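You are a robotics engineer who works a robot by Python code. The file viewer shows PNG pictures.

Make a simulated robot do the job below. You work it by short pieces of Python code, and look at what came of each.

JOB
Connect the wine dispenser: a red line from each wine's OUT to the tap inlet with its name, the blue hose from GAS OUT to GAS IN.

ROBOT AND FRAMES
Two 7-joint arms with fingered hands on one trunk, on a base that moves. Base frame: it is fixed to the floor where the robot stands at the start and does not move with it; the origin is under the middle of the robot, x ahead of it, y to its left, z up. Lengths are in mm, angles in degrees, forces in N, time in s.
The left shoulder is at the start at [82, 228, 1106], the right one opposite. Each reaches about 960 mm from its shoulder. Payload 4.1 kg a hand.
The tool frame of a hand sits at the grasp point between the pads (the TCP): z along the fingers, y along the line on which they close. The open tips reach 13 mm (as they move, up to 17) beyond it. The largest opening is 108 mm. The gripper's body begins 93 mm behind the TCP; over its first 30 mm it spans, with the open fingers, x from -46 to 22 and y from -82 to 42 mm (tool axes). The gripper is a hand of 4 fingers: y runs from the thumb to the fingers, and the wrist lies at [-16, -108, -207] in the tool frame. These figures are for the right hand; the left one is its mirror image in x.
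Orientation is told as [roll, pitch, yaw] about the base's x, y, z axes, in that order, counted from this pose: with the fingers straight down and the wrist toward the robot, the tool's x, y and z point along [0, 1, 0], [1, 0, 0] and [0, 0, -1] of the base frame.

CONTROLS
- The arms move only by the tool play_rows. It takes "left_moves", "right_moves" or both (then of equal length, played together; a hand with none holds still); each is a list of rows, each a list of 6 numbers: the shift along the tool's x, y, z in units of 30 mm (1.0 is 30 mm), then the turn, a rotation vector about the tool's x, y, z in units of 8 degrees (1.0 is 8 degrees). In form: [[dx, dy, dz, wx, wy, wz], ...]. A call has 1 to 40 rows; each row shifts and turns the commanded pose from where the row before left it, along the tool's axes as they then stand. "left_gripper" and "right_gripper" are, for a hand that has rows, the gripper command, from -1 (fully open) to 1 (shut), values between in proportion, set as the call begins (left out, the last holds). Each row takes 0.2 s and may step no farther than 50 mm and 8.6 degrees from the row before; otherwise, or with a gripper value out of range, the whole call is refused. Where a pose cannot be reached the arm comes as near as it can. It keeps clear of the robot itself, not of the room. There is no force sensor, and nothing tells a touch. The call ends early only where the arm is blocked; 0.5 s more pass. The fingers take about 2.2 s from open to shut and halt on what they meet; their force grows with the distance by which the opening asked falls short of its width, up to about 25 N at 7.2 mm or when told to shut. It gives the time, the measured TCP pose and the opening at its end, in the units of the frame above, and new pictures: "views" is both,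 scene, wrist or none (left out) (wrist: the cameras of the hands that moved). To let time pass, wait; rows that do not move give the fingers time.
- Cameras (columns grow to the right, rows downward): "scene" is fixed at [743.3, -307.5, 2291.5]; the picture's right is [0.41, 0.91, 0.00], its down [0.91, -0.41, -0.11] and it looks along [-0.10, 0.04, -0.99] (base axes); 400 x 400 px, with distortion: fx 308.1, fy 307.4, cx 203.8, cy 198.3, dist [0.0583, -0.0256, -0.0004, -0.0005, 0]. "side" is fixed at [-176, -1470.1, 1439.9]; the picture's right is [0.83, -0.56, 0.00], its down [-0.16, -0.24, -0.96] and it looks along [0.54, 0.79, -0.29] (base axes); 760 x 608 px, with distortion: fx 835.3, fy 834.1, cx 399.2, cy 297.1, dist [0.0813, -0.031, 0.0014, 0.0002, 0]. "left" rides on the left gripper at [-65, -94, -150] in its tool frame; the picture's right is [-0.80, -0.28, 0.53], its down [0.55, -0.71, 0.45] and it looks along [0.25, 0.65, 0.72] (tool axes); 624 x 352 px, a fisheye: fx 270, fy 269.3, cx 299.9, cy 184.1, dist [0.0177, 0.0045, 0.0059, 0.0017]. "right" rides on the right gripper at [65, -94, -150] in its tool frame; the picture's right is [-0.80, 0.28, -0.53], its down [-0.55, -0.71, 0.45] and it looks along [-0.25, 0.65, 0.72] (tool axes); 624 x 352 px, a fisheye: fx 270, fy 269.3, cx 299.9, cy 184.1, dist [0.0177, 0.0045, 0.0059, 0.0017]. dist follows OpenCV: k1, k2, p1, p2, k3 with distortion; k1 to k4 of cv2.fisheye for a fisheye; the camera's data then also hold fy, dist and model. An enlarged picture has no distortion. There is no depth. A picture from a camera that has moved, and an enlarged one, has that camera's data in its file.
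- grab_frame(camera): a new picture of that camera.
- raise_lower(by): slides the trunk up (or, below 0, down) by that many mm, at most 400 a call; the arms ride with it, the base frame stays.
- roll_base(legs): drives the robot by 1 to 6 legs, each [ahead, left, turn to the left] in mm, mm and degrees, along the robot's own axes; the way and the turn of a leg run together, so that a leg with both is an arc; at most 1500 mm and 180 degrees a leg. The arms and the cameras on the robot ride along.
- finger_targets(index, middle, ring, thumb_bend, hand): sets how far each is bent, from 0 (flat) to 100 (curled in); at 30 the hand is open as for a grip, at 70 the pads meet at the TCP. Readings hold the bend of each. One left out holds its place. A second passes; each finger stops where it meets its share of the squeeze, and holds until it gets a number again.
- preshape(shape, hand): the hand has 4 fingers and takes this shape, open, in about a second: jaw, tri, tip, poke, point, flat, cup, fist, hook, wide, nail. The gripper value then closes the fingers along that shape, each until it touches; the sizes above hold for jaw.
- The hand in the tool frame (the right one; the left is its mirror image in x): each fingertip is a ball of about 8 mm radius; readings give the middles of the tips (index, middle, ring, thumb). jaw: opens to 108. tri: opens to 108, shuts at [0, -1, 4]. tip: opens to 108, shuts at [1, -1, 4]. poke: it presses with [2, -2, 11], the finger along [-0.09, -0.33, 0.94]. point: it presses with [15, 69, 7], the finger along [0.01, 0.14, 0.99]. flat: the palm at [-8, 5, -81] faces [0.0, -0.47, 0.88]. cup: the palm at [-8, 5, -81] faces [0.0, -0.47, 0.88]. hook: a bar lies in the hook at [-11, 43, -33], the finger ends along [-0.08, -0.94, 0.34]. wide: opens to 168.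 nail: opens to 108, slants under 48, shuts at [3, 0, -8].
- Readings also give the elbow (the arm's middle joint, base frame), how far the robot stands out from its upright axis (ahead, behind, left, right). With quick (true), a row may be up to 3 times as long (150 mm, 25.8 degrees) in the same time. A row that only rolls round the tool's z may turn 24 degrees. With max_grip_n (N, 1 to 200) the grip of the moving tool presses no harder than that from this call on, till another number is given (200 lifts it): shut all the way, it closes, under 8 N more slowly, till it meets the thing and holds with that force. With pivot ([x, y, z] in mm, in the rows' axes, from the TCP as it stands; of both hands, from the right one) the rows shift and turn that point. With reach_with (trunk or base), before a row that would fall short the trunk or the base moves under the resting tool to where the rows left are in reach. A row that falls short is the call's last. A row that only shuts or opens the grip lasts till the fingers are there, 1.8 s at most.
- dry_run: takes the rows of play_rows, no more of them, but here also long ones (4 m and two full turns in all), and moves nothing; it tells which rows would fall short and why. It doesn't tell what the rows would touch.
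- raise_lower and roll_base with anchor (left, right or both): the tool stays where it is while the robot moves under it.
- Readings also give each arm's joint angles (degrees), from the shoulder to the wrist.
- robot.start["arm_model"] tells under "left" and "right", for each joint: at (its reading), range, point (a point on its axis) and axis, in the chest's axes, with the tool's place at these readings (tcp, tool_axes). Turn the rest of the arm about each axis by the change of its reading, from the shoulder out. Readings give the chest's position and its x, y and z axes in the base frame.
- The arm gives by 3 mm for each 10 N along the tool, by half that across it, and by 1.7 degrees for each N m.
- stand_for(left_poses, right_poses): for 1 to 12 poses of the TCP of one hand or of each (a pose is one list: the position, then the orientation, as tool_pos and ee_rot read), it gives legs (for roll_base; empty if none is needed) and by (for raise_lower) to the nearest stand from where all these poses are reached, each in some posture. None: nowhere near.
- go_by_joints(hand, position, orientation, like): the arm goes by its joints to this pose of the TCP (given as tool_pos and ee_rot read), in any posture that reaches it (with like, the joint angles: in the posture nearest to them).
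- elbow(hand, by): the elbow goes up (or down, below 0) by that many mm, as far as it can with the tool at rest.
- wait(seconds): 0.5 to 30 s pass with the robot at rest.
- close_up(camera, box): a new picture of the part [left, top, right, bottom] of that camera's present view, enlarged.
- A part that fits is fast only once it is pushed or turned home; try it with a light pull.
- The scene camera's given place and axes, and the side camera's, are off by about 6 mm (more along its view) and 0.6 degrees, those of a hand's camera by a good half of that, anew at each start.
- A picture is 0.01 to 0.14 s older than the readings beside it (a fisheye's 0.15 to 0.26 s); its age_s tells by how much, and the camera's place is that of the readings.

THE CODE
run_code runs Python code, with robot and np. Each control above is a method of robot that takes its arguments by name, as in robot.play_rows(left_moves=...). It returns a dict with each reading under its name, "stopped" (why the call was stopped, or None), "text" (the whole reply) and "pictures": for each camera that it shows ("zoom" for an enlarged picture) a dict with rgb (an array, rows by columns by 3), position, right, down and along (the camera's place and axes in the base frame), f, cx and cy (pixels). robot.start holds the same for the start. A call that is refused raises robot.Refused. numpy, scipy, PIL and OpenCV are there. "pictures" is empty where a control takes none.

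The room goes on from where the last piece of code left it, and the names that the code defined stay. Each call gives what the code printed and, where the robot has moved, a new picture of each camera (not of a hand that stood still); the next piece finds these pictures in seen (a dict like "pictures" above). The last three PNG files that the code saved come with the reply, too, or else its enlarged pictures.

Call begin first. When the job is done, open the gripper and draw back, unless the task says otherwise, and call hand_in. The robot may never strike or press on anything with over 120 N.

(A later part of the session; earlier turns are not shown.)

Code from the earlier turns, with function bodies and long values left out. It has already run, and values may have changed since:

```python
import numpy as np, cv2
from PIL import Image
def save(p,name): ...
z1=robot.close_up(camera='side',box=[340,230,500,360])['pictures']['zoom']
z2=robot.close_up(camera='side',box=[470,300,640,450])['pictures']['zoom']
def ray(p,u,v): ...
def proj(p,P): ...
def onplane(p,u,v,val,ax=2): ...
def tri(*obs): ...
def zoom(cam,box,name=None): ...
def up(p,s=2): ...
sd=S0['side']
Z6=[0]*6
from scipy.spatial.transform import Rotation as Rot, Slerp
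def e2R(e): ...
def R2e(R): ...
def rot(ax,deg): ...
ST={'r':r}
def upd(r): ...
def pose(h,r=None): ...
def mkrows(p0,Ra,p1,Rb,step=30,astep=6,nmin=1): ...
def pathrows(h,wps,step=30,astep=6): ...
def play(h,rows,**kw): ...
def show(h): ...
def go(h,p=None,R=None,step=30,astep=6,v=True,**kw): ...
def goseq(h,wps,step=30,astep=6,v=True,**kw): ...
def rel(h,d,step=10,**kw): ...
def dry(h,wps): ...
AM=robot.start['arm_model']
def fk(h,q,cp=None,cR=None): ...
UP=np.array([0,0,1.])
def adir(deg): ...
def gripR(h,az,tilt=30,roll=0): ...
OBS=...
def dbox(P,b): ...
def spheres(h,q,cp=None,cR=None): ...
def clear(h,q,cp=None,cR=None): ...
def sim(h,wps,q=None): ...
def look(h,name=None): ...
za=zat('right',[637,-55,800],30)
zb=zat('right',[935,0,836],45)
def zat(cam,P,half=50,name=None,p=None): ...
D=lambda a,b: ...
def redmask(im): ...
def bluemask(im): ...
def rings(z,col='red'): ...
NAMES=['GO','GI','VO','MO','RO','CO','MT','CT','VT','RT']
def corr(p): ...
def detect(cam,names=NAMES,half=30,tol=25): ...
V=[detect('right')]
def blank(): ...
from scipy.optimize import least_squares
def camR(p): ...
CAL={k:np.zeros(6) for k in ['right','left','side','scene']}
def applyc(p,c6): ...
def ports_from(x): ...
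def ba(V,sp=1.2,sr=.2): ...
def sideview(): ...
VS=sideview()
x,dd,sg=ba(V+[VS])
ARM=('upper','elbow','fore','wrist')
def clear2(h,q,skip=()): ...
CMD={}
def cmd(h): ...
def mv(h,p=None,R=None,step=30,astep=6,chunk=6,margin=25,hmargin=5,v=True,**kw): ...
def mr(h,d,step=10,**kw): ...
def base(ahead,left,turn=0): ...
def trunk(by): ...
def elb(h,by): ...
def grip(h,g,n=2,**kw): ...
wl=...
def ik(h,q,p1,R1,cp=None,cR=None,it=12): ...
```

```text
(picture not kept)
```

```python
ZP=[]
for p,R in [([800,-330,900],gripR('left',-70,30)),([800,-250,890],gripR('left',-20,35,20)),([800,-50,900],gripR('left',0,40,10)),([790,80,970],gripR('left',0,35)),([700,-200,950],gripR('left',-90,10))]:
    mv('left',p,R,v=False); upd(robot.wait(seconds=.5)); V.append(detect('left')); print([o[0] for o in V[-1]['obs']],pose('left')[0]-p)
    if p[1]==-330: zr=zat('left',[880,-470,800],55,'b.png')
def ports_from(x):
    o=x[:3];u=adir(90+x[3]);return {n:o+u*s for n,s in zip(NAMES,[450,360,270,180,90,0,-140,-230,-320,-410])}
def ba(V,sp=.8,sr=.07):
    cams=['right','left','side']
    def res(x,det=False):
        P=ports_from(x[:4]);out=[];dd=[]
        for j,cn in enumerate(cams):
            c6=x[4+6*j:10+6*j];out+=list(c6/np.array([2,2,2,.25,.25,.25] if cn!='side' else [5,5,9,.5,.5,.5]))
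        for i,v in enumerate(V):
            j=cams.index(v['cam']);e=x[22+6*i:28+6*i]
            o,R=applyc(v['p'],x[4+6*j:10+6*j])
            if v['cam']!='side':
                t=np.array(v['r'][v['cam']+'_tool_pos']);dR=Rot.from_rotvec(np.radians(e[3:])).as_matrix();o=t+e[:3]+dR@(o-t);R=dR@R
            out+=list(e/np.array([sp]*3+[sr]*3))
            for n,xy,_z in v['obs']:
                c=R.T@(P[n]-o);er=(c[:2]-xy*c[2])*c[2]/np.linalg.norm(c);out+=list(er/(.1 if v['cam']!='side' else .2));dd.append((i,n,er.round(2)))
        return dd if det else np.array(out)
    x0=np.r_[934,-61,838,-3.2,np.zeros(18+6*len(V))]
    s=least_squares(res,x0,loss='soft_l1',f_scale=2)
    return s.x,res(s.x,True),np.sqrt(np.diag(np.linalg.inv(s.jac.T@s.jac)))
x,dd,sg=ba(V+[VS]);np.set_printoptions(precision=2)
print(x[:4],sg[:4]);print(x[4:22].reshape(3,6),sg[4:22].reshape(3,6));print(x[22:].reshape(-1,6));print('rms',np.sqrt(np.mean([d[2]**2 for d in dd])),[d for d in dd if abs(d[2]).max()>.3])
np.set_printoptions(precision=1)
```

```text
['MO', 'RO', 'VT', 'RT'] [ 1.1 -0.6  0.7]
['RO', 'CO', 'MT', 'CT', 'VT'] [1.7 0.7 0.3]
['GO', 'GI', 'VO', 'MO', 'RO', 'CO'] [ 0.5  3.4 -0.7]
['GO', 'GI', 'VO', 'MO', 'RO'] [-1.  -1.9  0.4]
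['MT', 'CT', 'VT', 'RT'] [ 0.6 -0.3 -2.2]
[934.04 -61.35 838.66  -3.17] [0.42 0.47 1.07 0.08]
[[-2.51 -1.64 -2.74 -0.26  0.07 -0.21]
 [-2.42 -0.12  0.27  0.01 -0.    0.04]
 [ 1.3   1.25  4.35  0.05  0.15  0.22]] [[0.5  0.73 0.97 0.05 0.06 0.07]
 [0.49 0.7  0.97 0.05 0.06 0.07]
 [3.49 4.33 3.12 0.12 0.1  0.19]]
[[-1.26 -0.02 -0.19 -0.03  0.02  0.01]
 [ 0.08 -1.05  0.17 -0.03 -0.01  0.05]
 [-0.06  0.61 -0.58  0.04  0.01 -0.01]
 [-0.45  0.64  0.77 -0.07 -0.01  0.02]
 [ 0.83 -0.87 -0.99  0.01  0.01  0.02]
 [ 0.26 -0.37  0.51  0.04 -0.01 -0.1 ]
 [-0.27  0.03 -1.22  0.01  0.02  0.01]
 [ 0.42  0.11  1.56  0.   -0.02 -0.01]
 [ 0.22 -0.8   0.17 -0.03 -0.01  0.01]
 [ 0.03  0.89  0.11  0.03 -0.   -0.03]
 [-0.13 -0.03  0.16  0.02 -0.   -0.07]
 [ 0.43  0.24 -0.21 -0.03  0.    0.08]
 [-0.66 -0.39  0.77 -0.   -0.01  0.  ]
 [-0.16  0.71  0.13 -0.   -0.    0.01]
 [ 0.53 -0.23 -0.62  0.01  0.   -0.  ]
 [-0.04  0.44 -0.36  0.02  0.01  0.01]
 [ 0.    0.    0.    0.    0.    0.  ]]
rms 0.03288951854478151 []
at 85 s; pictures: scene, left, side, b.png
```

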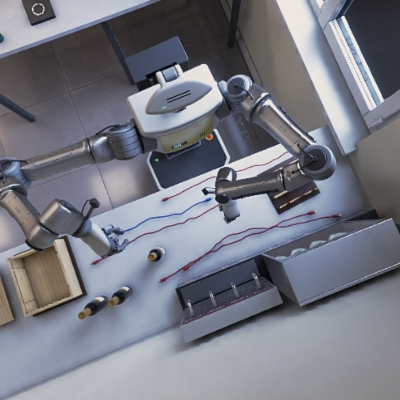

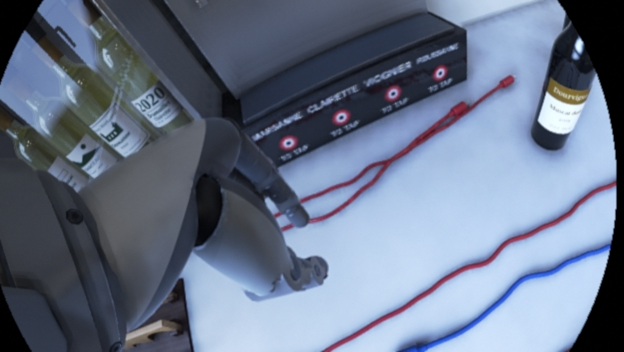

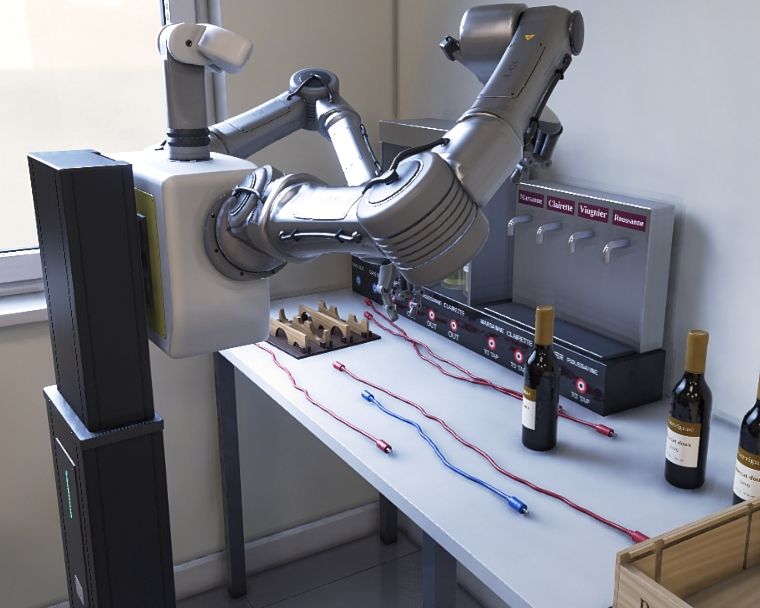

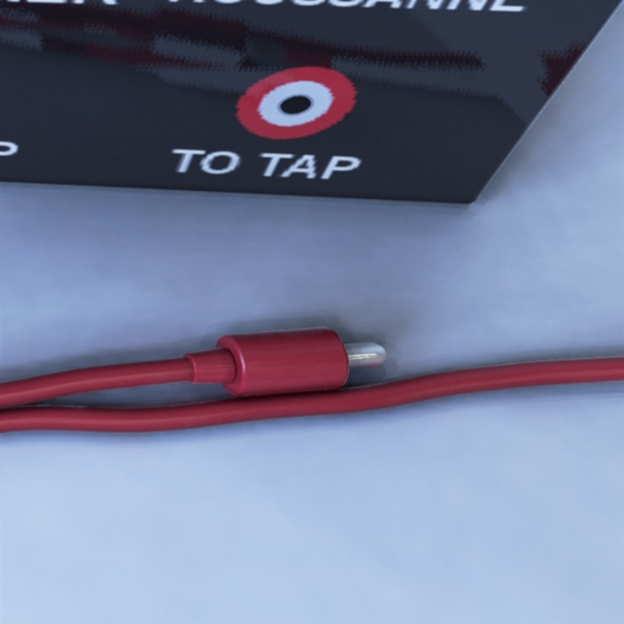

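```python
PORT=ports_from(x[:4]);AZ=x[3];dn=adir(AZ);du=adir(90+AZ)
for j,k in enumerate(['right','left','side']): CAL[k]=x[4+6*j:10+6*j]
def cor(p,cam):
    o,R=applyc(p,CAL[cam]);q=dict(p);q.update(position=o,right=R[:,0],down=R[:,1],along=R[:,2],cam=cam);return q
def corr(p): return p
_look=look;_zoom=zoom
def lk(cam,name=None): return cor(_look(cam,name),cam)
def zm(cam,P,half=40,name=None):
    p=lk(cam);u,v=proj(p,P)[0];H,W=p['rgb'].shape[:2]
    u=min(max(u,half),W-half); v=min(max(v,half),H-half)
    return cor(_zoom(cam,[u-half,v-half,u+half,v+half],name),cam)
def onface(p,u,v):
    o,d=ray(p,u,v);return o+d*((PORT['CO']-o)@dn)/(d@dn)
for k,v in PORT.items(): print(k,v)
zrc=cor(zr,'left');zbc=cor(zb,'right');zac=cor(za,'right')
print(onface(zrc,296,104),onface(zrc,10,182),onface(zrc,470,203),onface(zbc,916/2,701/2),onface(zbc,0,584/2),onface(zbc,920/2,845/2))
print(tri((zrc,387,353),(cor(z2,'side'),426,452)))
z=zm('left',[860,-380,797],45,'a.png')
z=zm('side',[637,-55,800],20,'b.png');zs=z
z=zm('side',[578,-671,800],20,'c.png')
```

```text
GO [958.9 388.  838.7]
GI [954.  298.1 838.7]
VO [949.  208.2 838.7]
MO [944.  118.4 838.7]
RO [939.   28.5 838.7]
CO [934.  -61.3 838.7]
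MT [ 926.3 -201.1  838.7]
CT [ 921.3 -291.   838.7]
VT [ 916.3 -380.9  838.7]
RT [ 911.3 -470.7  838.7]
[ 911.3 -471.6  837.7] [ 915.  -405.   800.2] [ 908.1 -528.8  800.3] [934.  -61.2 840. ] [946.4 162.  801. ] [933.6 -69.3 802.5]
(array([ 857.9, -488.3,  806. ]), [0.6, 0.6])
at 85 s; pictures: a.png, b.png, c.png
```

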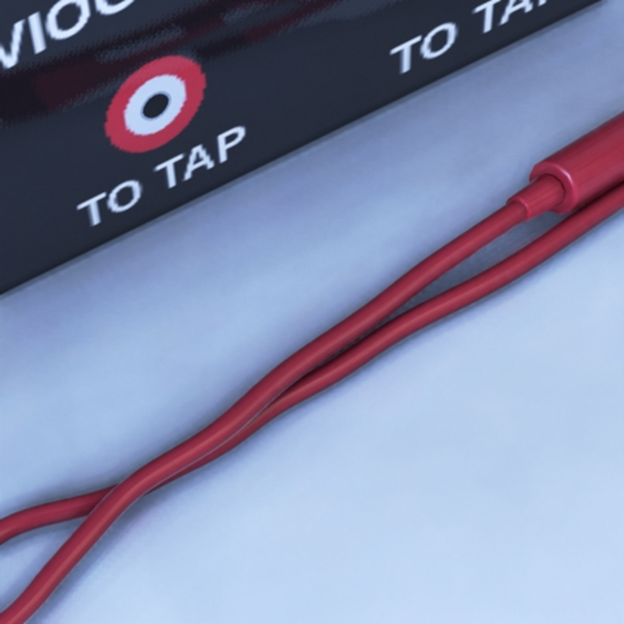

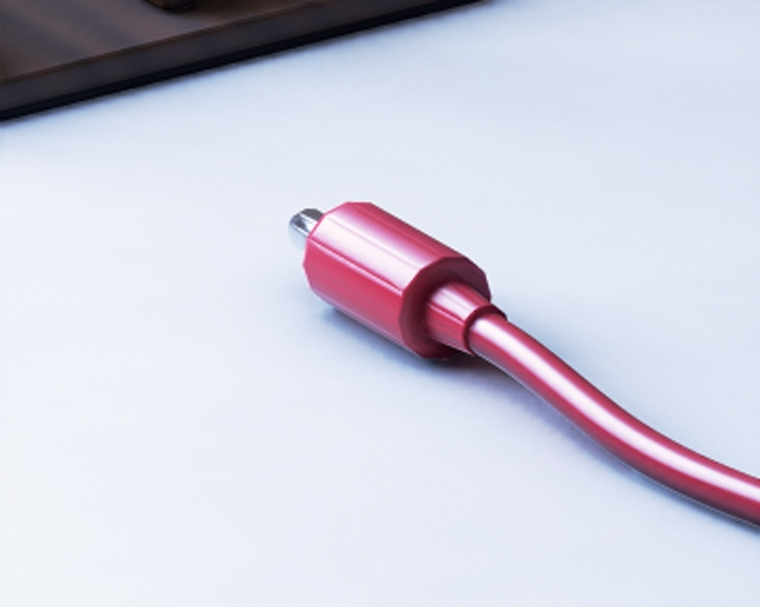

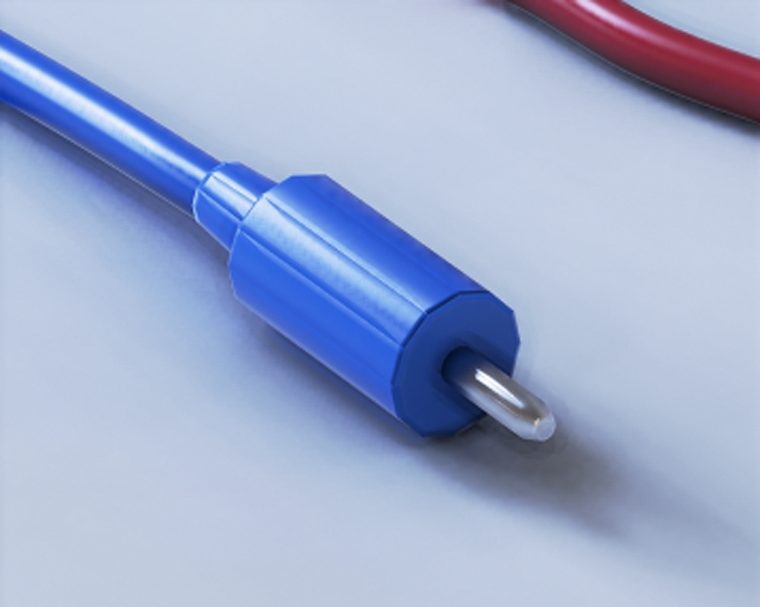

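```python
OBS['table']=([470,-1200,700],[1250,480,800]);OBS['bottle']=([708,-572,800],[774,-506,1045]);OBS['rack']=([582,40,800],[814,287,865])
def chestpose(b,dz=0):
    r=ST['r'];x0,y0,h0=r['robot x, y, heading'];Rb=rot(UP,b[2]-h0)
    return np.array([b[0],b[1],0])+Rb@(np.array(r['chest position'])-np.array([x0,y0,0]))+UP*dz,Rb@np.array(r['chest axes']).T
def baseto(X,Y,H=0,force=False):
    r=ST['r'];x0,y0,h0=r['robot x, y, heading'];w=(999,)
    for t in np.linspace(0,1,8):
        cp,cR=chestpose([x0+(X-x0)*t,y0+(Y-y0)*t,h0+(H-h0)*t])
        for h in('left','right'): w=min(w,clear(h,r[h+'_joint angles'],cp,cR)[0]+(h,))
    print('way',w)
    if w[0]<35 and not force: raise RuntimeError('base guard')
    d=rot(UP,-h0)@np.array([X-x0,Y-y0,0]);base(float(d[0]),float(d[1]),float(H-h0))
mv('left',[680,-150,1200],gripR('left',-90,10));mv('left',[600,-130,1480],gripR('left',-90,0))
mv('right',[660,-500,1250],gripR('right',90,25))
baseto(250,-30)
sim('right',[([720,-100,1100],gripR('right',85,30)),([850,200,900],gripR('right',80,30)),([866,200,812],gripR('right',80,30)),([860,150,880],gripR('right',60,30)),([870,30,860],gripR('right',AZ,30,20)),(PORT['RO']-dn*20,gripR('right',AZ,30,20))])
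```

```text
left [682.3, -149.7, 1200.0] [-10.0, 0.0, 0.1] w 27.9 q [127.4, 66.3, -86.0, 124.8, -85.2, 72.0, -87.6] elb [548.9, 230.2, 1451.8]
   err [2.3 0.3 0. ] [(174, 'wall', 'elbow'), (194, 'cab', 'palm')]
left [602.0, -130.5, 1478.4] [0.0, 0.3, -0.1] w 27.9 q [150.6, 62.2, -79.6, 88.1, -64.0, 105.7, -117.6] elb [461.0, 181.9, 1534.6]
   err [ 2.  -0.5 -1.6] [(221, 'wall', 'elbow'), (367, 'rack', 'upper')]
right [660.6, -498.0, 1248.6] [24.8, 0.3, 0.0] w 15.4 q [142.6, 114.5, -111.1, 121.5, -66.4, 67.2, -136.1] elb [322.1, -803.8, 1308.0]
   err [ 0.6  2.  -1.4] [(239, 'bottle', 'palm'), (303, 'tower', 'palm')]
way (46, 'wall', 'elbow', 'left')
base [255.0, -23.5, 0.2] [465.0, 289.0, 457.0, 680.0]
[ 720. -100. 1100.] q [ 131.   70. -113.  136. -114.   42.  -56.] err 0.000 end [(162, 'cab', 'palm'), (209, 'tower', 'palm'), (287, 'plinth', 'palm')] worst (162, 'cab', 'palm')
[850. 200. 900.] q [ 106.   11. -104.   84. -127.   50.  -39.] err 0.000 end [(34, 'cab', 'palm'), (52, 'plinth', 'palm'), (67, 'rack', 'palm')] worst (34, 'cab', 'palm')
[866. 200. 812.] q [  98.    5. -108.   75. -135.   46.  -37.] err 0.000 end [(-3, 'rack', 'palm'), (8, 'plinth', 'palm'), (18, 'cab', 'palm')] worst (-3, 'rack', 'palm')
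[860. 150. 880.] q [ 104.   10. -104.   85. -127.   66.  -25.] err 0.000 end [(43, 'cab', 'palm'), (46, 'rack', 'palm'), (47, 'plinth', 'palm')] worst (20, 'rack', 'palm')
[870.  30. 860.] q [  93.   16.  -96.   80. -109.   86.   14.] err 0.000 end [(26, 'rack', 'palm'), (49, 'cab', 'cam'), (63, 'plinth', 'palm')] worst (23, 'rack', 'palm')
[919.1  29.6 838.7] q [  91.   14.  -97.   68. -110.   82.    6.] err 0.000 end [(0, 'cab', 'cam'), (12, 'plinth', 'palm'), (29, 'rack', 'palm')] worst (0, 'cab', 'cam')
at 95 s; pictures: scene, right, left, side
```

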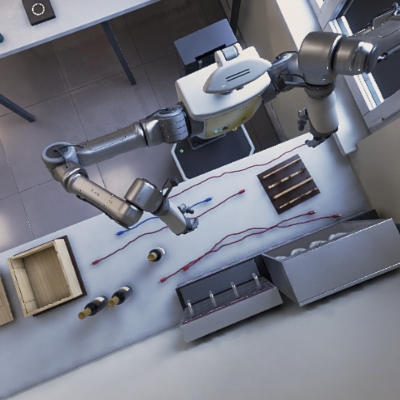

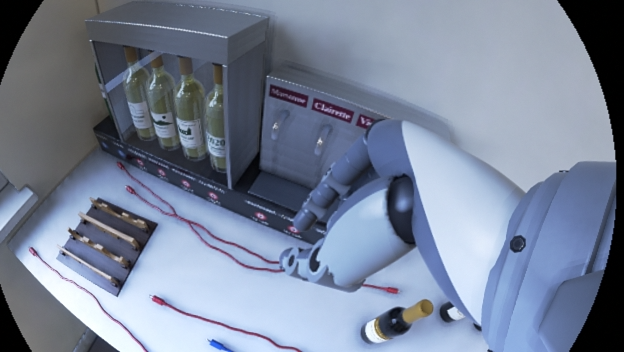

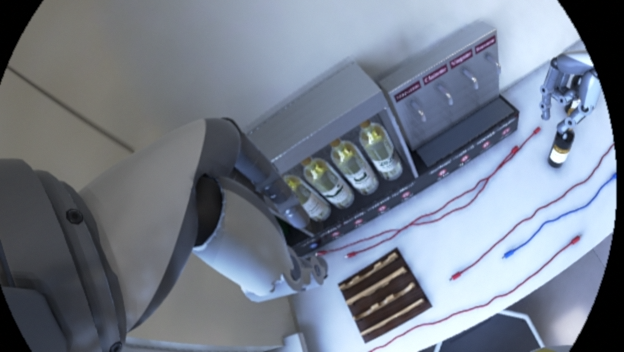

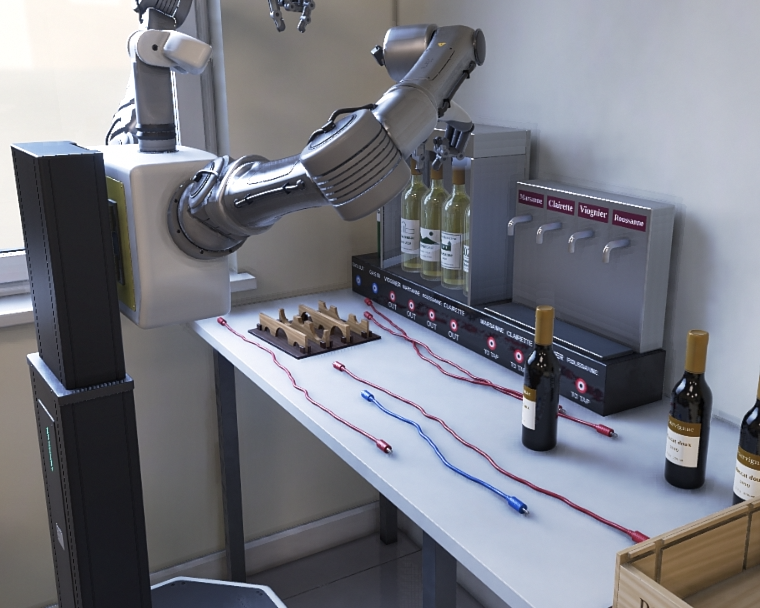

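```python
mv('right',[740,-150,950],gripR('right',144,30))
def drawpts(z,P,col=(255,255,0),r=2,im=None,lab=None):
    im=z['rgb'].copy() if im is None else im
    for i,(u,v) in enumerate(proj(z,P)):
        if abs(u)<5000 and abs(v)<5000:
            cv2.circle(im,(int(round(u)),int(round(v))),r,col,-1)
            if lab: cv2.putText(im,str(lab[i]),(int(u)+3,int(v)-3),0,.4,col,1)
    return im
def grid(z,o,e1,e2,r1,r2):
    G=[(i,j) for i in r1 for j in r2];return drawpts(z,[o+e1*i+e2*j for i,j in G],lab=[f'{i},{j}' if i%40==0 and j%40==0 else '' for i,j in G])
p,R=pose('right');z=zm('side',p+R@np.array([0,0,-60]),62)
Image.fromarray(grid(z,p,adir(144),UP,range(-140,41,20),range(-20,201,20))).save('a.png')
mv('right',[740,-150,950],gripR('right',54,30))
p,R=pose('right');z=zm('side',p+R@np.array([0,0,-60]),62)
Image.fromarray(grid(z,p,R[:,1],UP,range(-140,101,20),range(-20,201,20))).save('b.png')
zq=zm('side',[700,160,830],60,'c.png')
```

```text
right [706.0, -235.7, 1101.8] [27.6, 0.4, 27.1] w 15.4 q [108.3, 99.8, -110.6, 124.7, -52.6, 34.9, -172.6] elb [421.8, -609.1, 1331.9]
Traceback (most recent call last):
  File "code20", line 2, in <module>
    mv('right',[740,-150,950],gripR('right',144,30))
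    ~~^^^^^^^^^^^^^^^^^^^^^^^^^^^^^^^^^^^^^^^^^^^^^^
  File "code15", line 20, in mv
    show(h);raise RuntimeError(f'guard: row {k}/{n} {ca} {ch} err {e:.3f} q {q.round(0)}')
            ^^^^^^^^^^^^^^^^^^^^^^^^^^^^^^^^^^^^^^^^^^^^^^^^^^^^^^^^^^^^^^^^^^^^^^^^^^^^^^
RuntimeError: guard: row 10/12 (11, 'bottle', 'elbow') (132, 'cab', 'palm') err 0.002 q [  38.   63.  -29.  111.  -79.   67. -172.]
at 97 s; pictures: scene, right, side
```

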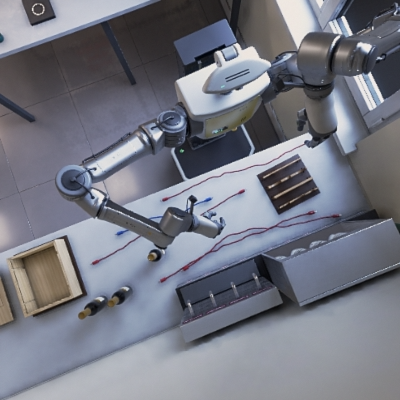

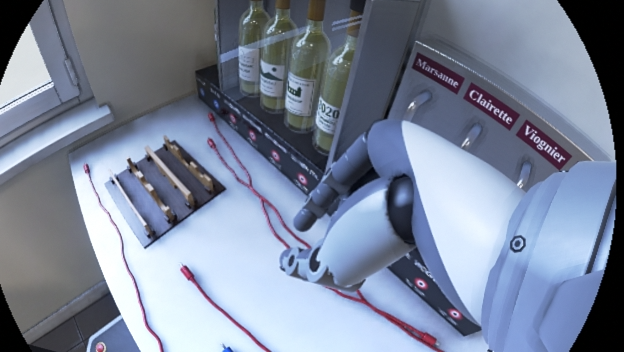

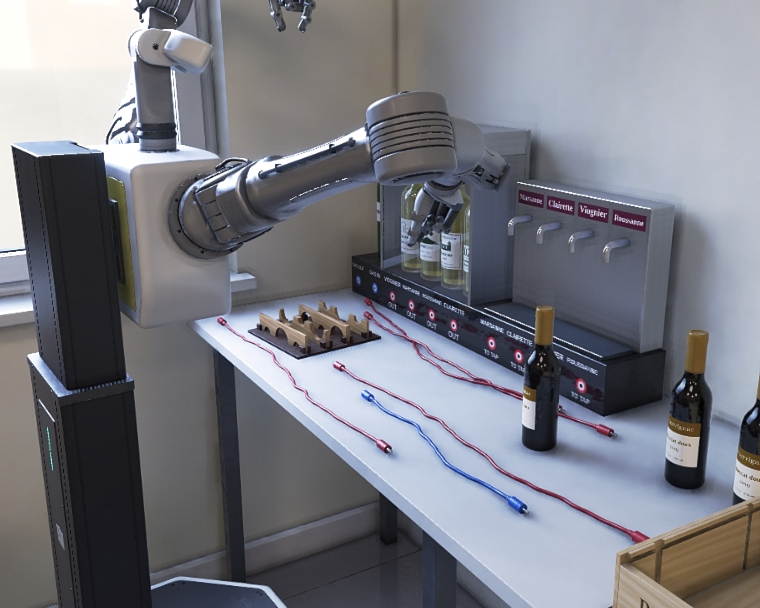

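```python
def drawpts(z,P,col=(255,255,0),r=2,im=None,lab=None):
    im=z['rgb'].copy() if im is None else im
    for i,(u,v) in enumerate(proj(z,P)):
        if abs(u)<5000 and abs(v)<5000:
            cv2.circle(im,(int(round(u)),int(round(v))),r,col,-1)
            if lab: cv2.putText(im,str(lab[i]),(int(u)+3,int(v)-3),0,.4,col,1)
    return im
def grid(z,o,e1,e2,r1,r2):
    G=[(i,j) for i in r1 for j in r2];return drawpts(z,[o+e1*i+e2*j for i,j in G],lab=[f'{i},{j}' if i%40==0 and j%40==0 else '' for i,j in G])
zw=zm('right',[700,160,830],65);zw2=zm('right',[935,-110,900],45)
mv('right',[720,-200,1080],gripR('right',70,30))
mv('right',[760,-150,1000],gripR('right',54,30))
p,R=pose('right');z=zm('side',p+R@np.array([0,-20,-70]),62)
Image.fromarray(grid(z,p,R[:,1],UP,range(-140,101,20),range(-20,201,20))).save('b.png')
mv('right',[760,-200,1000],gripR('right',-30,30))
p,R=pose('right');z=zm('side',p+R@np.array([0,0,-70]),62)
Image.fromarray(grid(z,p,adir(-30),UP,range(-140,41,20),range(-20,201,20))).save('a.png')
zq=zm('side',[700,160,830],60)
Image.fromarray(np.hstack([zq['rgb'],zw['rgb'][:zq['rgb'].shape[0]]])).save('c.png')
```

```text
right [719.9, -200.9, 1078.4] [30.0, -0.1, -19.9] w 15.4 q [120.9, 86.5, -106.6, 143.0, -116.6, 55.0, -56.0] elb [489.0, -567.0, 1384.9]
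   err [-0.1 -0.9 -1.6] [(213, 'cab', 'palm'), (228, 'tower', 'palm')]
right [757.7, -150.4, 997.0] [29.7, -0.1, -35.9] w 15.4 q [108.6, 58.7, -102.4, 139.1, -129.7, 77.2, -20.8] elb [639.9, -452.0, 1358.2]
   err [-2.3 -0.4 -3. ] [(166, 'cab', 'palm'), (202, 'tower', 'palm')]
right [759.6, -199.2, 998.5] [30.0, -0.3, -119.9] w 15.4 q [113.2, 37.1, -112.2, 107.5, -79.9, 99.5, 31.6] elb [688.0, -313.0, 1366.6]
   err [-0.4  0.8 -1.5] [(115, 'cab', 'cam'), (165, 'tower', 'cam')]
at 106 s; pictures: scene, right, side, b.png, a.png, c.png
```

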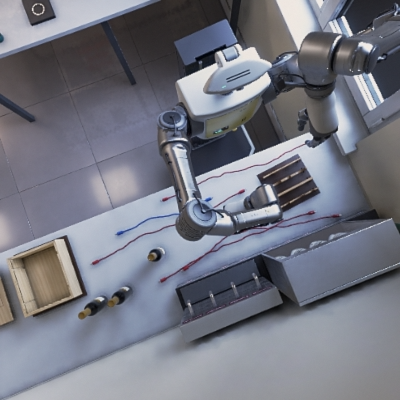

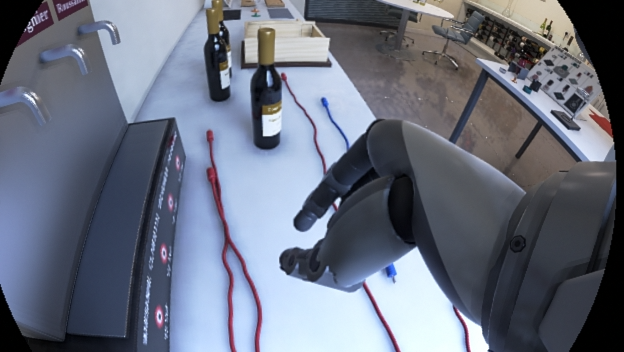

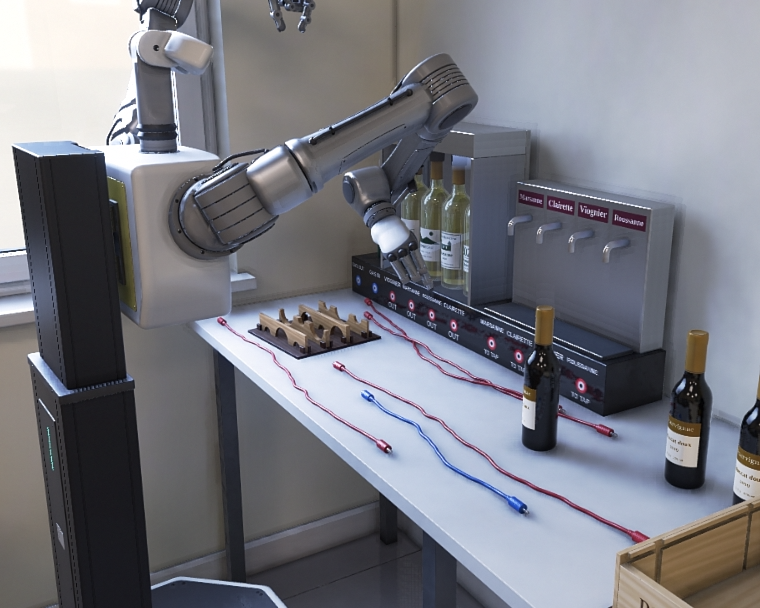

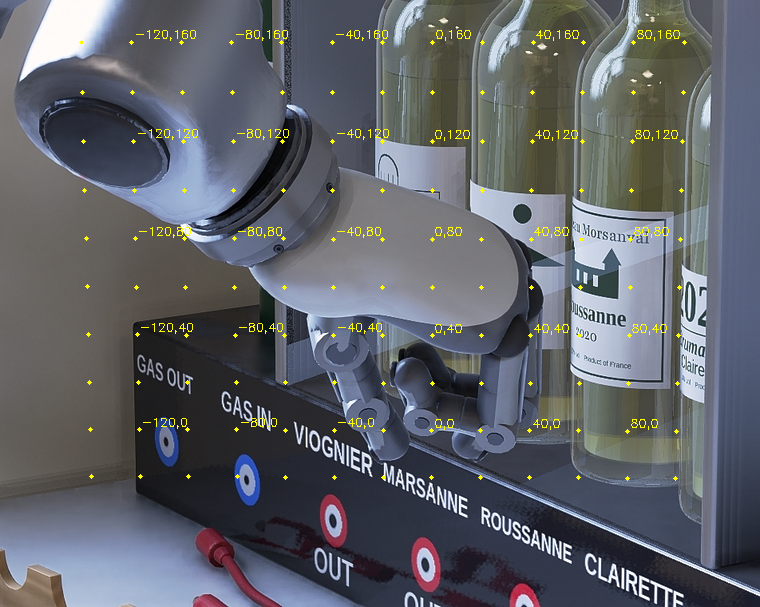

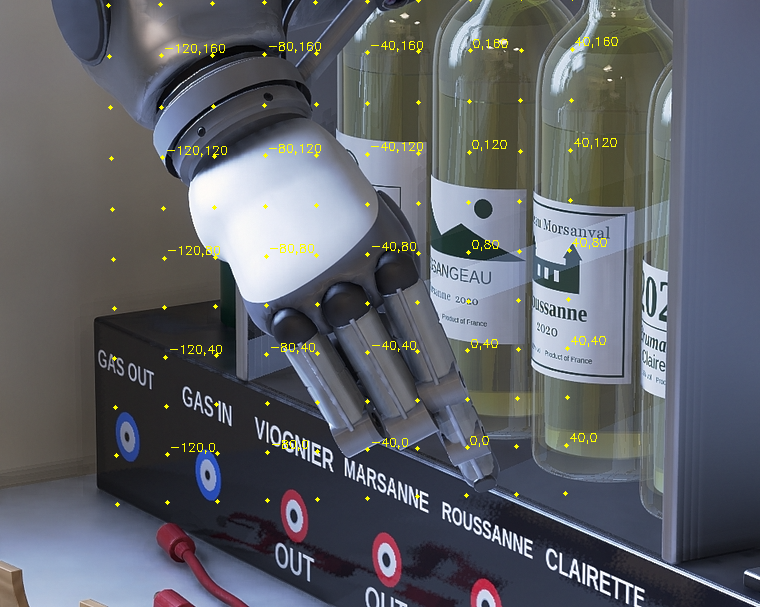

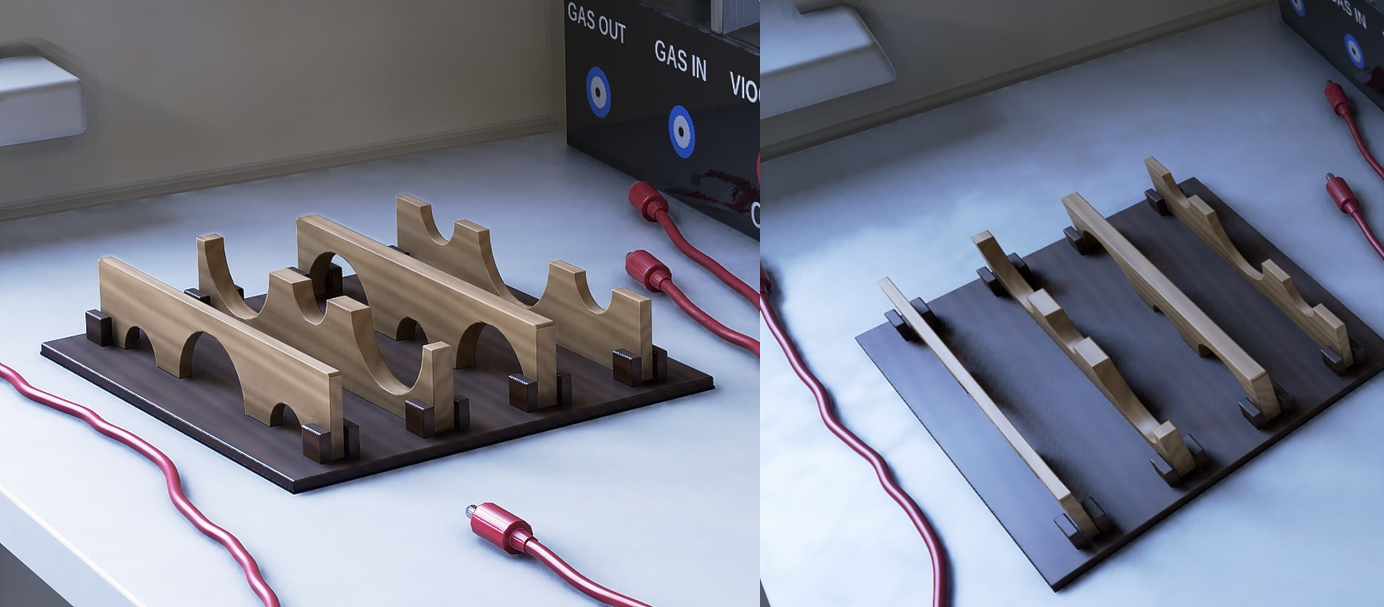

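```python
for n,(a1,a2) in dict(slat4R=((650,297),(1344-760,326)),slat4L=((398,196),(1146-760,159)),slat1R=((341,374),(1073-760,496)),baseNR=((294,483),(1056-760,586)),baseNL=((42,344),(856-760,337)),sill=((84,133),(894-760,76))).items(): print(n,tri((zq,*a1),(zw,*a2)))
print('baseFR',onplane(zq,713,389,800),'wall',onplane(zq,20,217,800),onplane(zq,550,131,800),'plinth L',onplane(zq,568,145,800))
sdc=cor(sd,'side');z1c=cor(z1,'side');z2c=cor(z2,'side')
print('plinth top',onface(z1c,62,121),onface(z2c,588,262),onface(z2c,576,468))
for uv in [(203,179),(612,352)]:
    P=onplane(z1c,*uv,onface(z1c,62,121)[2]);print('cab foot',P,(P-PORT['CO'])@dn,(P-PORT['CO'])@du)
Image.fromarray(zw2['rgb']).save('a.png')
pr=cor(seen['right'],'right')
print('bottle',tri((pr,267,30),(z2c,340,33)), onplane(pr,267,141,800))
print('tap tips',tri((pr,117,41),(sdc,606,260)),tri((pr,45,121),(sdc,540,242)))
```

```text
slat4R (array([784.8,  59.3, 844.9]), [0.7, 0.7])
slat4L (array([772.6, 269.9, 842. ]), [0.4, 0.4])
slat1R (array([624.8,  53.8, 841.8]), [0.5, 0.5])
baseNR (array([595. ,  41.7, 801.9]), [1.3, 1.3])
baseNL (array([582.8, 271.1, 802.7]), [0.3, 0.3])
sill (array([685.8, 442.3, 848.5]), [0.8, 0.8])
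baseFR [809.1  46.9 800. ] wall [661.8 471.9 800. ] [968.  453.8 800. ] plinth L [961.7 424.5 800. ]
plinth top [960.9 422.5 898.7] [ 908.1 -530.1  899.3] [ 908.  -531.8  801.9]
cab foot [954.9 263.9 898.7] 2.8132358556555106 325.87058566702524
cab foot [ 936.1 -114.4  898.7] 4.975304386067328 -52.8361170010906
bottle (array([ 736.4, -545.4, 1038.6]), [0.1, 0.1]) [ 736.3 -550.4  800. ]
tap tips (array([ 949.4, -475.6, 1072.1]), [0.9, 0.9]) (array([ 961.3, -295.2, 1069.7]), [1.2, 1.2])
at 106 s; pictures: a.png
```

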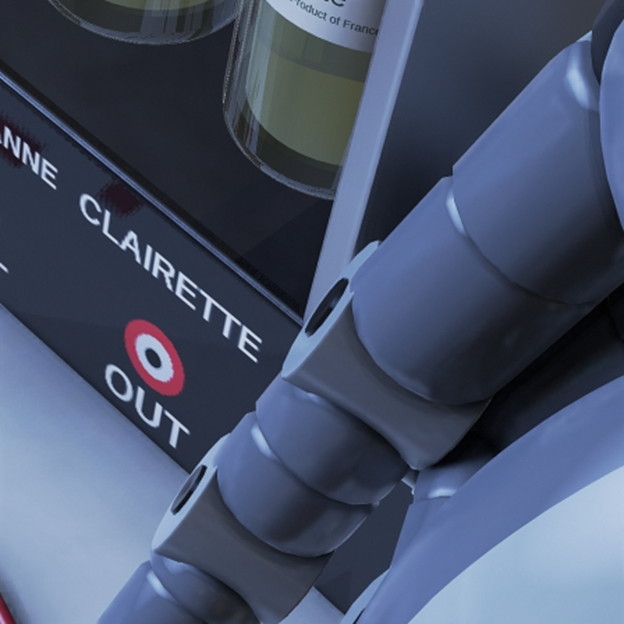

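```python
O_=np.array([PORT['CO'][0],PORT['CO'][1],0]);RD=np.stack([dn,du,UP],1)
OBD={'plinth':([0,-472,700],[300,487,899]),'cab':([2,-58,800],[300,332,1275]),'tower':([33,-472,800],[300,-58,1170]),'gas':([15,332,800],[300,487,1250]),
     'wall':([-2000,517,0],[1000,900,3000]),'sill':([-1500,485,846],[-268,600,882]),'table':([-455,-1300,760],[300,517,800])}
OBW={'slats':([610,50,800],[788,275,846]),'rbase':([582,40,800],[810,286,808]),'b2':([805,-910,800],[882,-715,1040]),'crate':([540,-1300,800],[850,-895,930])}
def dists(P):
    Pd=(P-O_)@RD;o={k:dbox(Pd,b) for k,b in OBD.items()};o.update({k:dbox(P,b) for k,b in OBW.items()})
    rr=np.hypot(P[:,0]-736,P[:,1]+546)
    o['bottle']=np.minimum(np.hypot(np.maximum(rr-32,0),np.maximum(P[:,2]-965,0)),np.hypot(np.maximum(rr-16,0),np.maximum(P[:,2]-1042,0)));return o
HS=[('tip',(1,15,4),8),('tip',(0,-17,3),8),('fing',(3,24,-12),10),('fing',(6,30,-38),11),('fing',(8,32,-60),11),('fing',(10,33,-85),13),('fing',(-10,33,-85),13),('ring',(-10,28,-36),11),('fing',(-31,33,-82),12),('fing',(-30,30,-58),11),('ring',(-29,26,-36),11),('ring',(-28,-4,-38),10),
    ('fing',(0,-27,-15),11),('fing',(0,-38,-48),12),('palm',(0,-38,-85),22),('palm',(-12,10,-95),32),('palm',(-14,-25,-115),36),('palm',(-14,-55,-140),38),('wrist',(-15,-85,-175),50),('cam',(65,-94,-150),22),('cam',(70,-105,-165),22)]
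def spheres(h,q,cp=None,cR=None,tp=None):
    p,R,pts=fk(h,q,cp,cR); s=1 if h=='right' else -1; out=[]
    if tp is None: p=p+(np.array([3.3,0,0]))
    else: p,R=tp
    for n,(A,B,rad) in dict(upper=(pts[1],pts[3],70),elbow=(pts[3],pts[4],80),fore=(pts[4],pts[5],55)).items():
        for t in np.linspace(0,1,6): out.append((n,A+(B-A)*t,rad))
    return out+[(n,p+R@(np.array(c)*[s,1,1]),rad) for n,c,rad in HS]
def clr(sp):
    P=np.array([s[1] for s in sp]);rad=np.array([s[2] for s in sp]);res=[]
    for k,d in dists(P).items():
        d=d-rad;i=d.argmin();res.append((int(np.floor(d[i])),k,sp[i][0]))
    return sorted(res)
ARM=('upper','elbow','fore','wrist');HAND=('tip','fing','ring','palm','cam')
def clear(h,q,cp=None,cR=None): return clr([s for s in spheres(h,q,cp,cR) if s[0]!='tip'])[:3]
def clear2(h,q,skip=(),tp=None): return clr([s for s in spheres(h,q,tp=tp) if s[0] not in skip])
def mv(h,p=None,R=None,step=30,astep=6,chunk=6,margin=20,hmargin=2,v=True,tol=10,**kw):
    p0,Ra=cmd(h);p=p0 if p is None else np.array(p,float);R=Ra if R is None else R
    rows=mkrows(p0,Ra,p,R,step,astep);n=len(rows);rv=Rot.from_matrix(Ra.T@R).as_rotvec()
    at=lambda i:(p0+(p-p0)*i/n,Ra@Rot.from_rotvec(rv*i/n).as_matrix())
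    for i in range(0,n,chunk):
        j=min(n,i+chunk);q=np.array(ST['r'][h+'_joint angles'])
        for k in range(i+1,j+1):
            q,e=ik(h,q,*at(k));ca=clear2(h,q,HAND,at(k))[0];ch=clear2(h,q,ARM+('tip',),at(k))[0]
            if ca[0]<margin or ch[0]<hmargin or e>.03:
                show(h);raise RuntimeError(f'guard: row {k}/{n} {ca} {ch} err {e:.3f} q {q.round(0)}')
        r=upd(robot.play_rows(**{h+'_moves':rows[i:j]},**kw));CMD[h]=at(j)
        pm,Rm=pose(h);ae=np.degrees(np.linalg.norm(Rot.from_matrix(Rm.T@CMD[h][1]).as_rotvec()))
        if r.get('stopped') or np.linalg.norm(pm-CMD[h][0])>tol or ae>4:
            print(r['text']);CMD[h]=None;raise RuntimeError('off')
    if v: show(h);print('   err',pose(h)[0]-CMD[h][0],clear2(h,ST['r'][h+'_joint angles'],('tip',),pose(h))[:3])
    return r
# ---- plug model: centre c of body, axis a
RB,LB,LP=7.3,26.,13.
def circ(c,a,r,n=24):
    e1=np.cross(a,UP);e1/=np.linalg.norm(e1);e2=np.cross(e1,a);t=np.linspace(0,2*np.pi,n,endpoint=False)
    return c+r*(np.outer(np.cos(t),e1)+np.outer(np.sin(t),e2))
def axis(az,el): return adir(az)*np.cos(np.radians(el))+UP*np.sin(np.radians(el))
def contour(z,c,a):
    P=np.vstack([circ(c+a*LB/2,a,RB),circ(c-a*LB/2,a,RB)]);uv=proj(z,P);hull=cv2.convexHull(uv.astype(np.float32),returnPoints=False)[:,0];S=[];N=[];m=uv.mean(0)
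    for i,j in zip(hull,np.roll(hull,-1)):
        k=max(1,int(round(np.linalg.norm(P[i]-P[j])/1.5)));d=uv[j]-uv[i];nn=np.array([d[1],-d[0]])/(np.linalg.norm(d)+1e-9)
        if nn@(uv[i]-m)<0: nn=-nn
        for t in (np.arange(k)+.5)/k: S.append(P[i]*(1-t)+P[j]*t);N.append(nn)
    return np.array(S),np.array(N)
def colmap(z,col):
    im=cv2.GaussianBlur(z['rgb'].astype(np.float32),(0,0),.8);s=im.sum(2)+30
    if col=='red': m=((im[...,0]-im[...,1])/s>.075)
    else: m=((im[...,2]-im[...,0])/s>.24)&(im[...,2]>70)
    m=cv2.morphologyEx(m.astype(np.uint8),cv2.MORPH_CLOSE,np.ones((5,5),np.uint8))
    return cv2.GaussianBlur(m.astype(np.float32),(0,0),1)
from scipy.ndimage import map_coordinates
def fitplug(zs,c,az,el=0,col='red',sig=(30,30,.3,40,2),rng=(6,4,2.5,1.5,1,.7),extra=None):
    x0=np.r_[c,az,el].astype(float);xx=x0.copy();ms=[colmap(z,col) for z in zs]
    for R_ in rng:
        c_,a_=xx[:3],axis(*xx[3:]);e1=np.cross(a_,UP);e1/=np.linalg.norm(e1);B=np.stack([a_,e1,np.cross(e1,a_)],1);data=[]
        for z,m in zip(zs,ms):
            S,N=contour(z,c_,a_);uv=proj(z,S);sc=np.linalg.norm(proj(z,S+.5*np.cross(ray(z,*uv.mean(0))[1],a_)/np.linalg.norm(np.cross(ray(z,*uv.mean(0))[1],a_)))-uv,axis=1).mean()*2
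            ts=np.arange(-R_*sc,R_*sc+.01,.5);L=[];T=[];NN=[]
            for s_,u_,n_ in zip(S,uv,N):
                pr=map_coordinates(m,[u_[1]+ts*n_[1],u_[0]+ts*n_[0]],order=1)-.5;ix=np.where((pr[:-1]>0)&(pr[1:]<=0))[0]
                if len(ix):
                    i=ix[np.abs(ts[ix]).argmin()];t=ts[i]+.5*pr[i]/(pr[i]-pr[i+1]);L.append(B.T@(s_-c_));T.append(u_+t*n_);NN.append(n_)
            if len(L)>3: data.append((z,np.array(L),np.array(T),np.array(NN),sc,len(S)))
        def res(y,det=False):
            a2=axis(*y[3:5]);e=np.cross(a2,UP);e/=np.linalg.norm(e);B2=np.stack([a2,e,np.cross(e,a2)],1);o=[]
            for z,L,T,NN,sc,n in data:
                rr=((proj(z,y[:3]+L@B2.T)-T)*NN).sum(1)/sc
                o.append(rr if det else np.sign(rr)*np.sqrt(np.log1p((rr/(R_*.35))**2))*R_*.35/.4)
            if det: return [(len(a),d[5],round(float(np.median(np.abs(a))),2)) for a,d in zip(o,data)]
            return np.concatenate(o+[(y-x0)/np.array(sig)]+([extra(y)] if extra else []))
        xx=least_squares(res,xx).x
    return xx,res(xx,True)
def overlay(z,xx,im=None):
    im=z['rgb'].copy() if im is None else im;c,a=xx[:3],axis(*xx[3:])
    for P in [circ(c+a*13,a,RB),circ(c-a*13,a,RB),circ(c+a*23.5,a,2.8)]: cv2.polylines(im,[np.round(proj(z,P)*8).astype(np.int32)],True,(0,255,0),1,cv2.LINE_AA,3)
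    cv2.polylines(im,[np.round(proj(z,contour(z,c,a)[0])*8).astype(np.int32)],True,(0,255,0),1,cv2.LINE_AA,3)
    return drawpts(z,[c+a*26],(0,255,0),2,im)
def sheet(ims,name='a.png',H=420): Image.fromarray(np.hstack([cv2.resize(i,(int(i.shape[1]*H/i.shape[0]),H),interpolation=cv2.INTER_AREA) for i in ims])).save(name)
xx,inf=fitplug([zac,zs],[637,-62,807],90,sig=(30,30,10,40,10));print(xx,inf);o1=[overlay(zac,xx),overlay(zs,xx)]
mv('right',[780,-50,1000],gripR('right',40,33));grip('right',.4)
mv('right',[850,190,900],gripR('right',75,33))
z=zm('right',[866,205,807],35);z_=zm('side',[866,205,807],14)
xx,inf=fitplug([z,z_],[862,205,807],72,sig=(30,30,10,40,10),rng=(10,6,4,2.5,1.5,1,.7));print(xx,inf);sheet(o1);sheet([overlay(z,xx),overlay(z_,xx)],'b.png')
```

```text
[636.3 -61.1 805.3  92.2   2. ] [(48, 56, 0.2), (47, 58, 0.07)]
right [778.8, -49.9, 997.8] [32.9, -0.1, -49.8] w 15.4 q [120.0, 32.6, -107.8, 124.0, -116.2, 80.1, 2.4] elb [674.6, -273.4, 1401.6]
   err [-1.2  0.1 -2.2] [(134, 'cab', 'fing'), (169, 'tower', 'fing'), (170, 'plinth', 'fing')]
right w 30.1 [-0.2, 23.7, 5.2] [-2.5, -25.2, 2.4]
right [846.0, 190.8, 897.9] [32.8, 0.2, -14.9] w 30.1 q [108.9, 10.2, -106.9, 88.1, -129.6, 52.4, -26.9] elb [707.8, -148.8, 1291.7]
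   err [-4.   0.8 -2.1] [(60, 'slats', 'fing'), (65, 'cab', 'fing'), (69, 'plinth', 'fing')]
[864.6 196.7 809.6  58.4 -18. ] [(11, 58, 0.2), (32, 58, 0.02)]
at 114 s; pictures: scene, right, side, a.png, b.png
```

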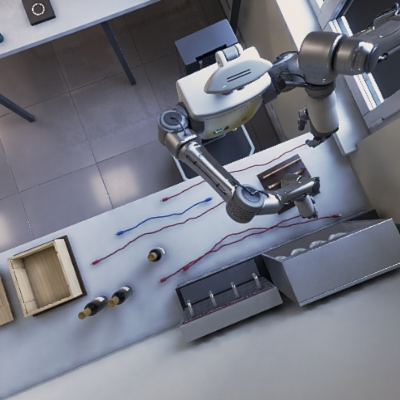

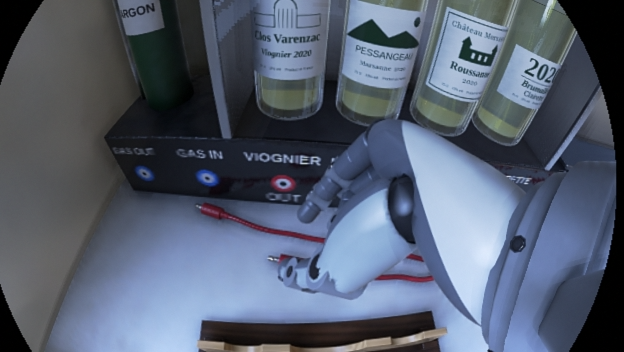

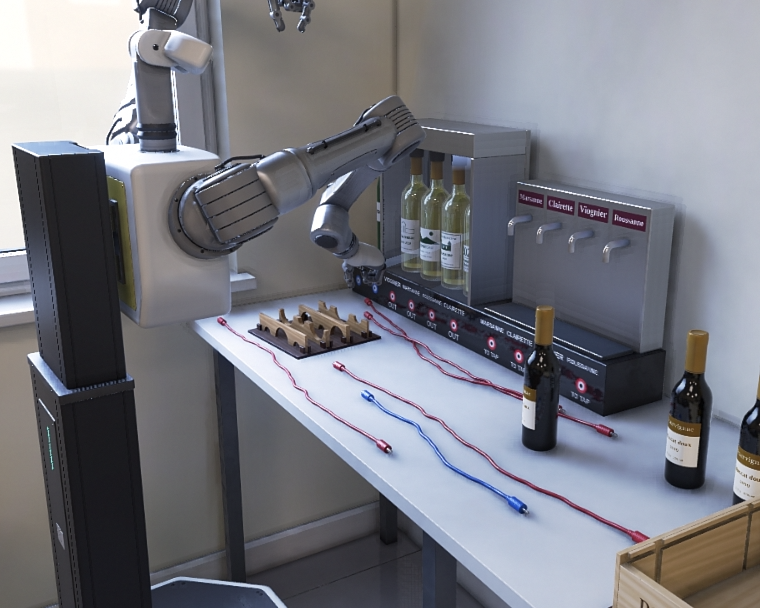

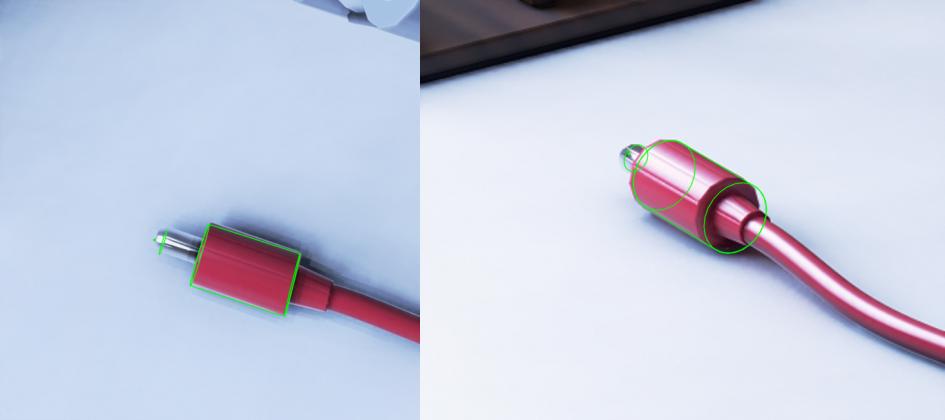

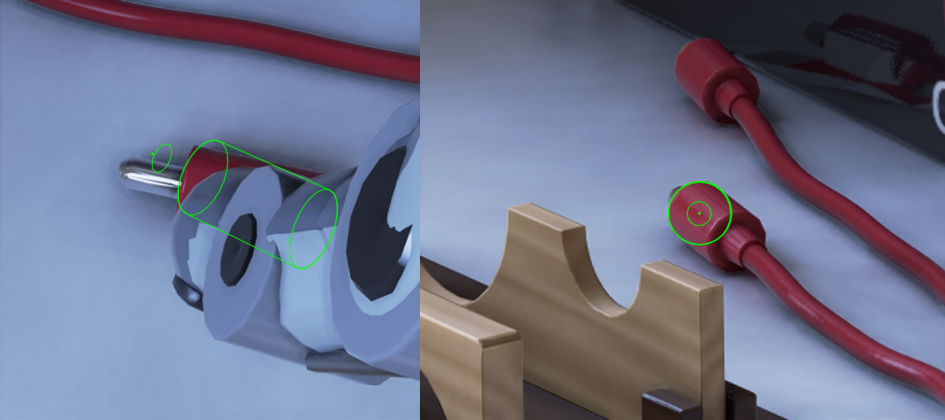

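```python
ZT=806.
def findplug(cam,c,az,col='red',half=35,search=14,z=None):
    z=z or zm(cam,[c[0],c[1],ZT],half);m=colmap(z,col);best=None
    L=np.array([(i,j) for i in np.linspace(-12,12,7) for j in(-6,-3,0,3,6)]);Lo=np.array([(i,j) for i in np.linspace(-12,12,7) for j in(-10,10)]+[(16,j) for j in(-6,-3,0,3,6)]+[(-16,-7),(-16,7)])
    for da in np.arange(-30,31,7.5):
        a,b=adir(az+da),adir(az+da+90)
        G=np.array([(i,j,0) for i in np.arange(-search,search+1,2.) for j in np.arange(-search,search+1,2.)])+[c[0],c[1],ZT]
        def val(LL):
            P=G[:,None]+LL[None,:,:1]*a+LL[None,:,1:]*b;uv=proj(z,P.reshape(-1,3));return map_coordinates(m,[uv[:,1],uv[:,0]],order=1).reshape(len(G),-1).mean(1)
        s=val(L)-val(Lo);i=s.argmax()
        if best is None or s[i]>best[0]: best=(s[i],G[i],az+da)
    xx,inf=fitplug([z],best[1],best[2],col=col,sig=(10,10,.05,20,.3),rng=(2.5,1.5,1,.7));print('plug',xx,inf,round(best[0],2));return xx,z
mr('right',[-22,0,0])
xx,z=findplug('right',[864,205],75);x3,z3_=findplug('right',[927,305],70)
sheet([overlay(z,xx),overlay(z3_,x3)])
```

```text
right [826.6, 187.8, 896.9] [32.9, 0.2, -14.9] w 30.1 q [109.7, 9.7, -107.0, 91.6, -131.0, 54.6, -23.0] elb [704.4, -148.7, 1297.6]
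   err [-1.4 -2.2 -3.1] [(53, 'slats', 'fing'), (85, 'cab', 'fing'), (88, 'plinth', 'fing')]
plug [867.1 195.6 806.   78.9   0. ] [(53, 58, 0.16)] 1.0
plug [929.1 293.6 806.   73.1  -0. ] [(54, 58, 0.08)] 0.88
at 115 s; pictures: scene, right, side, a.png
```

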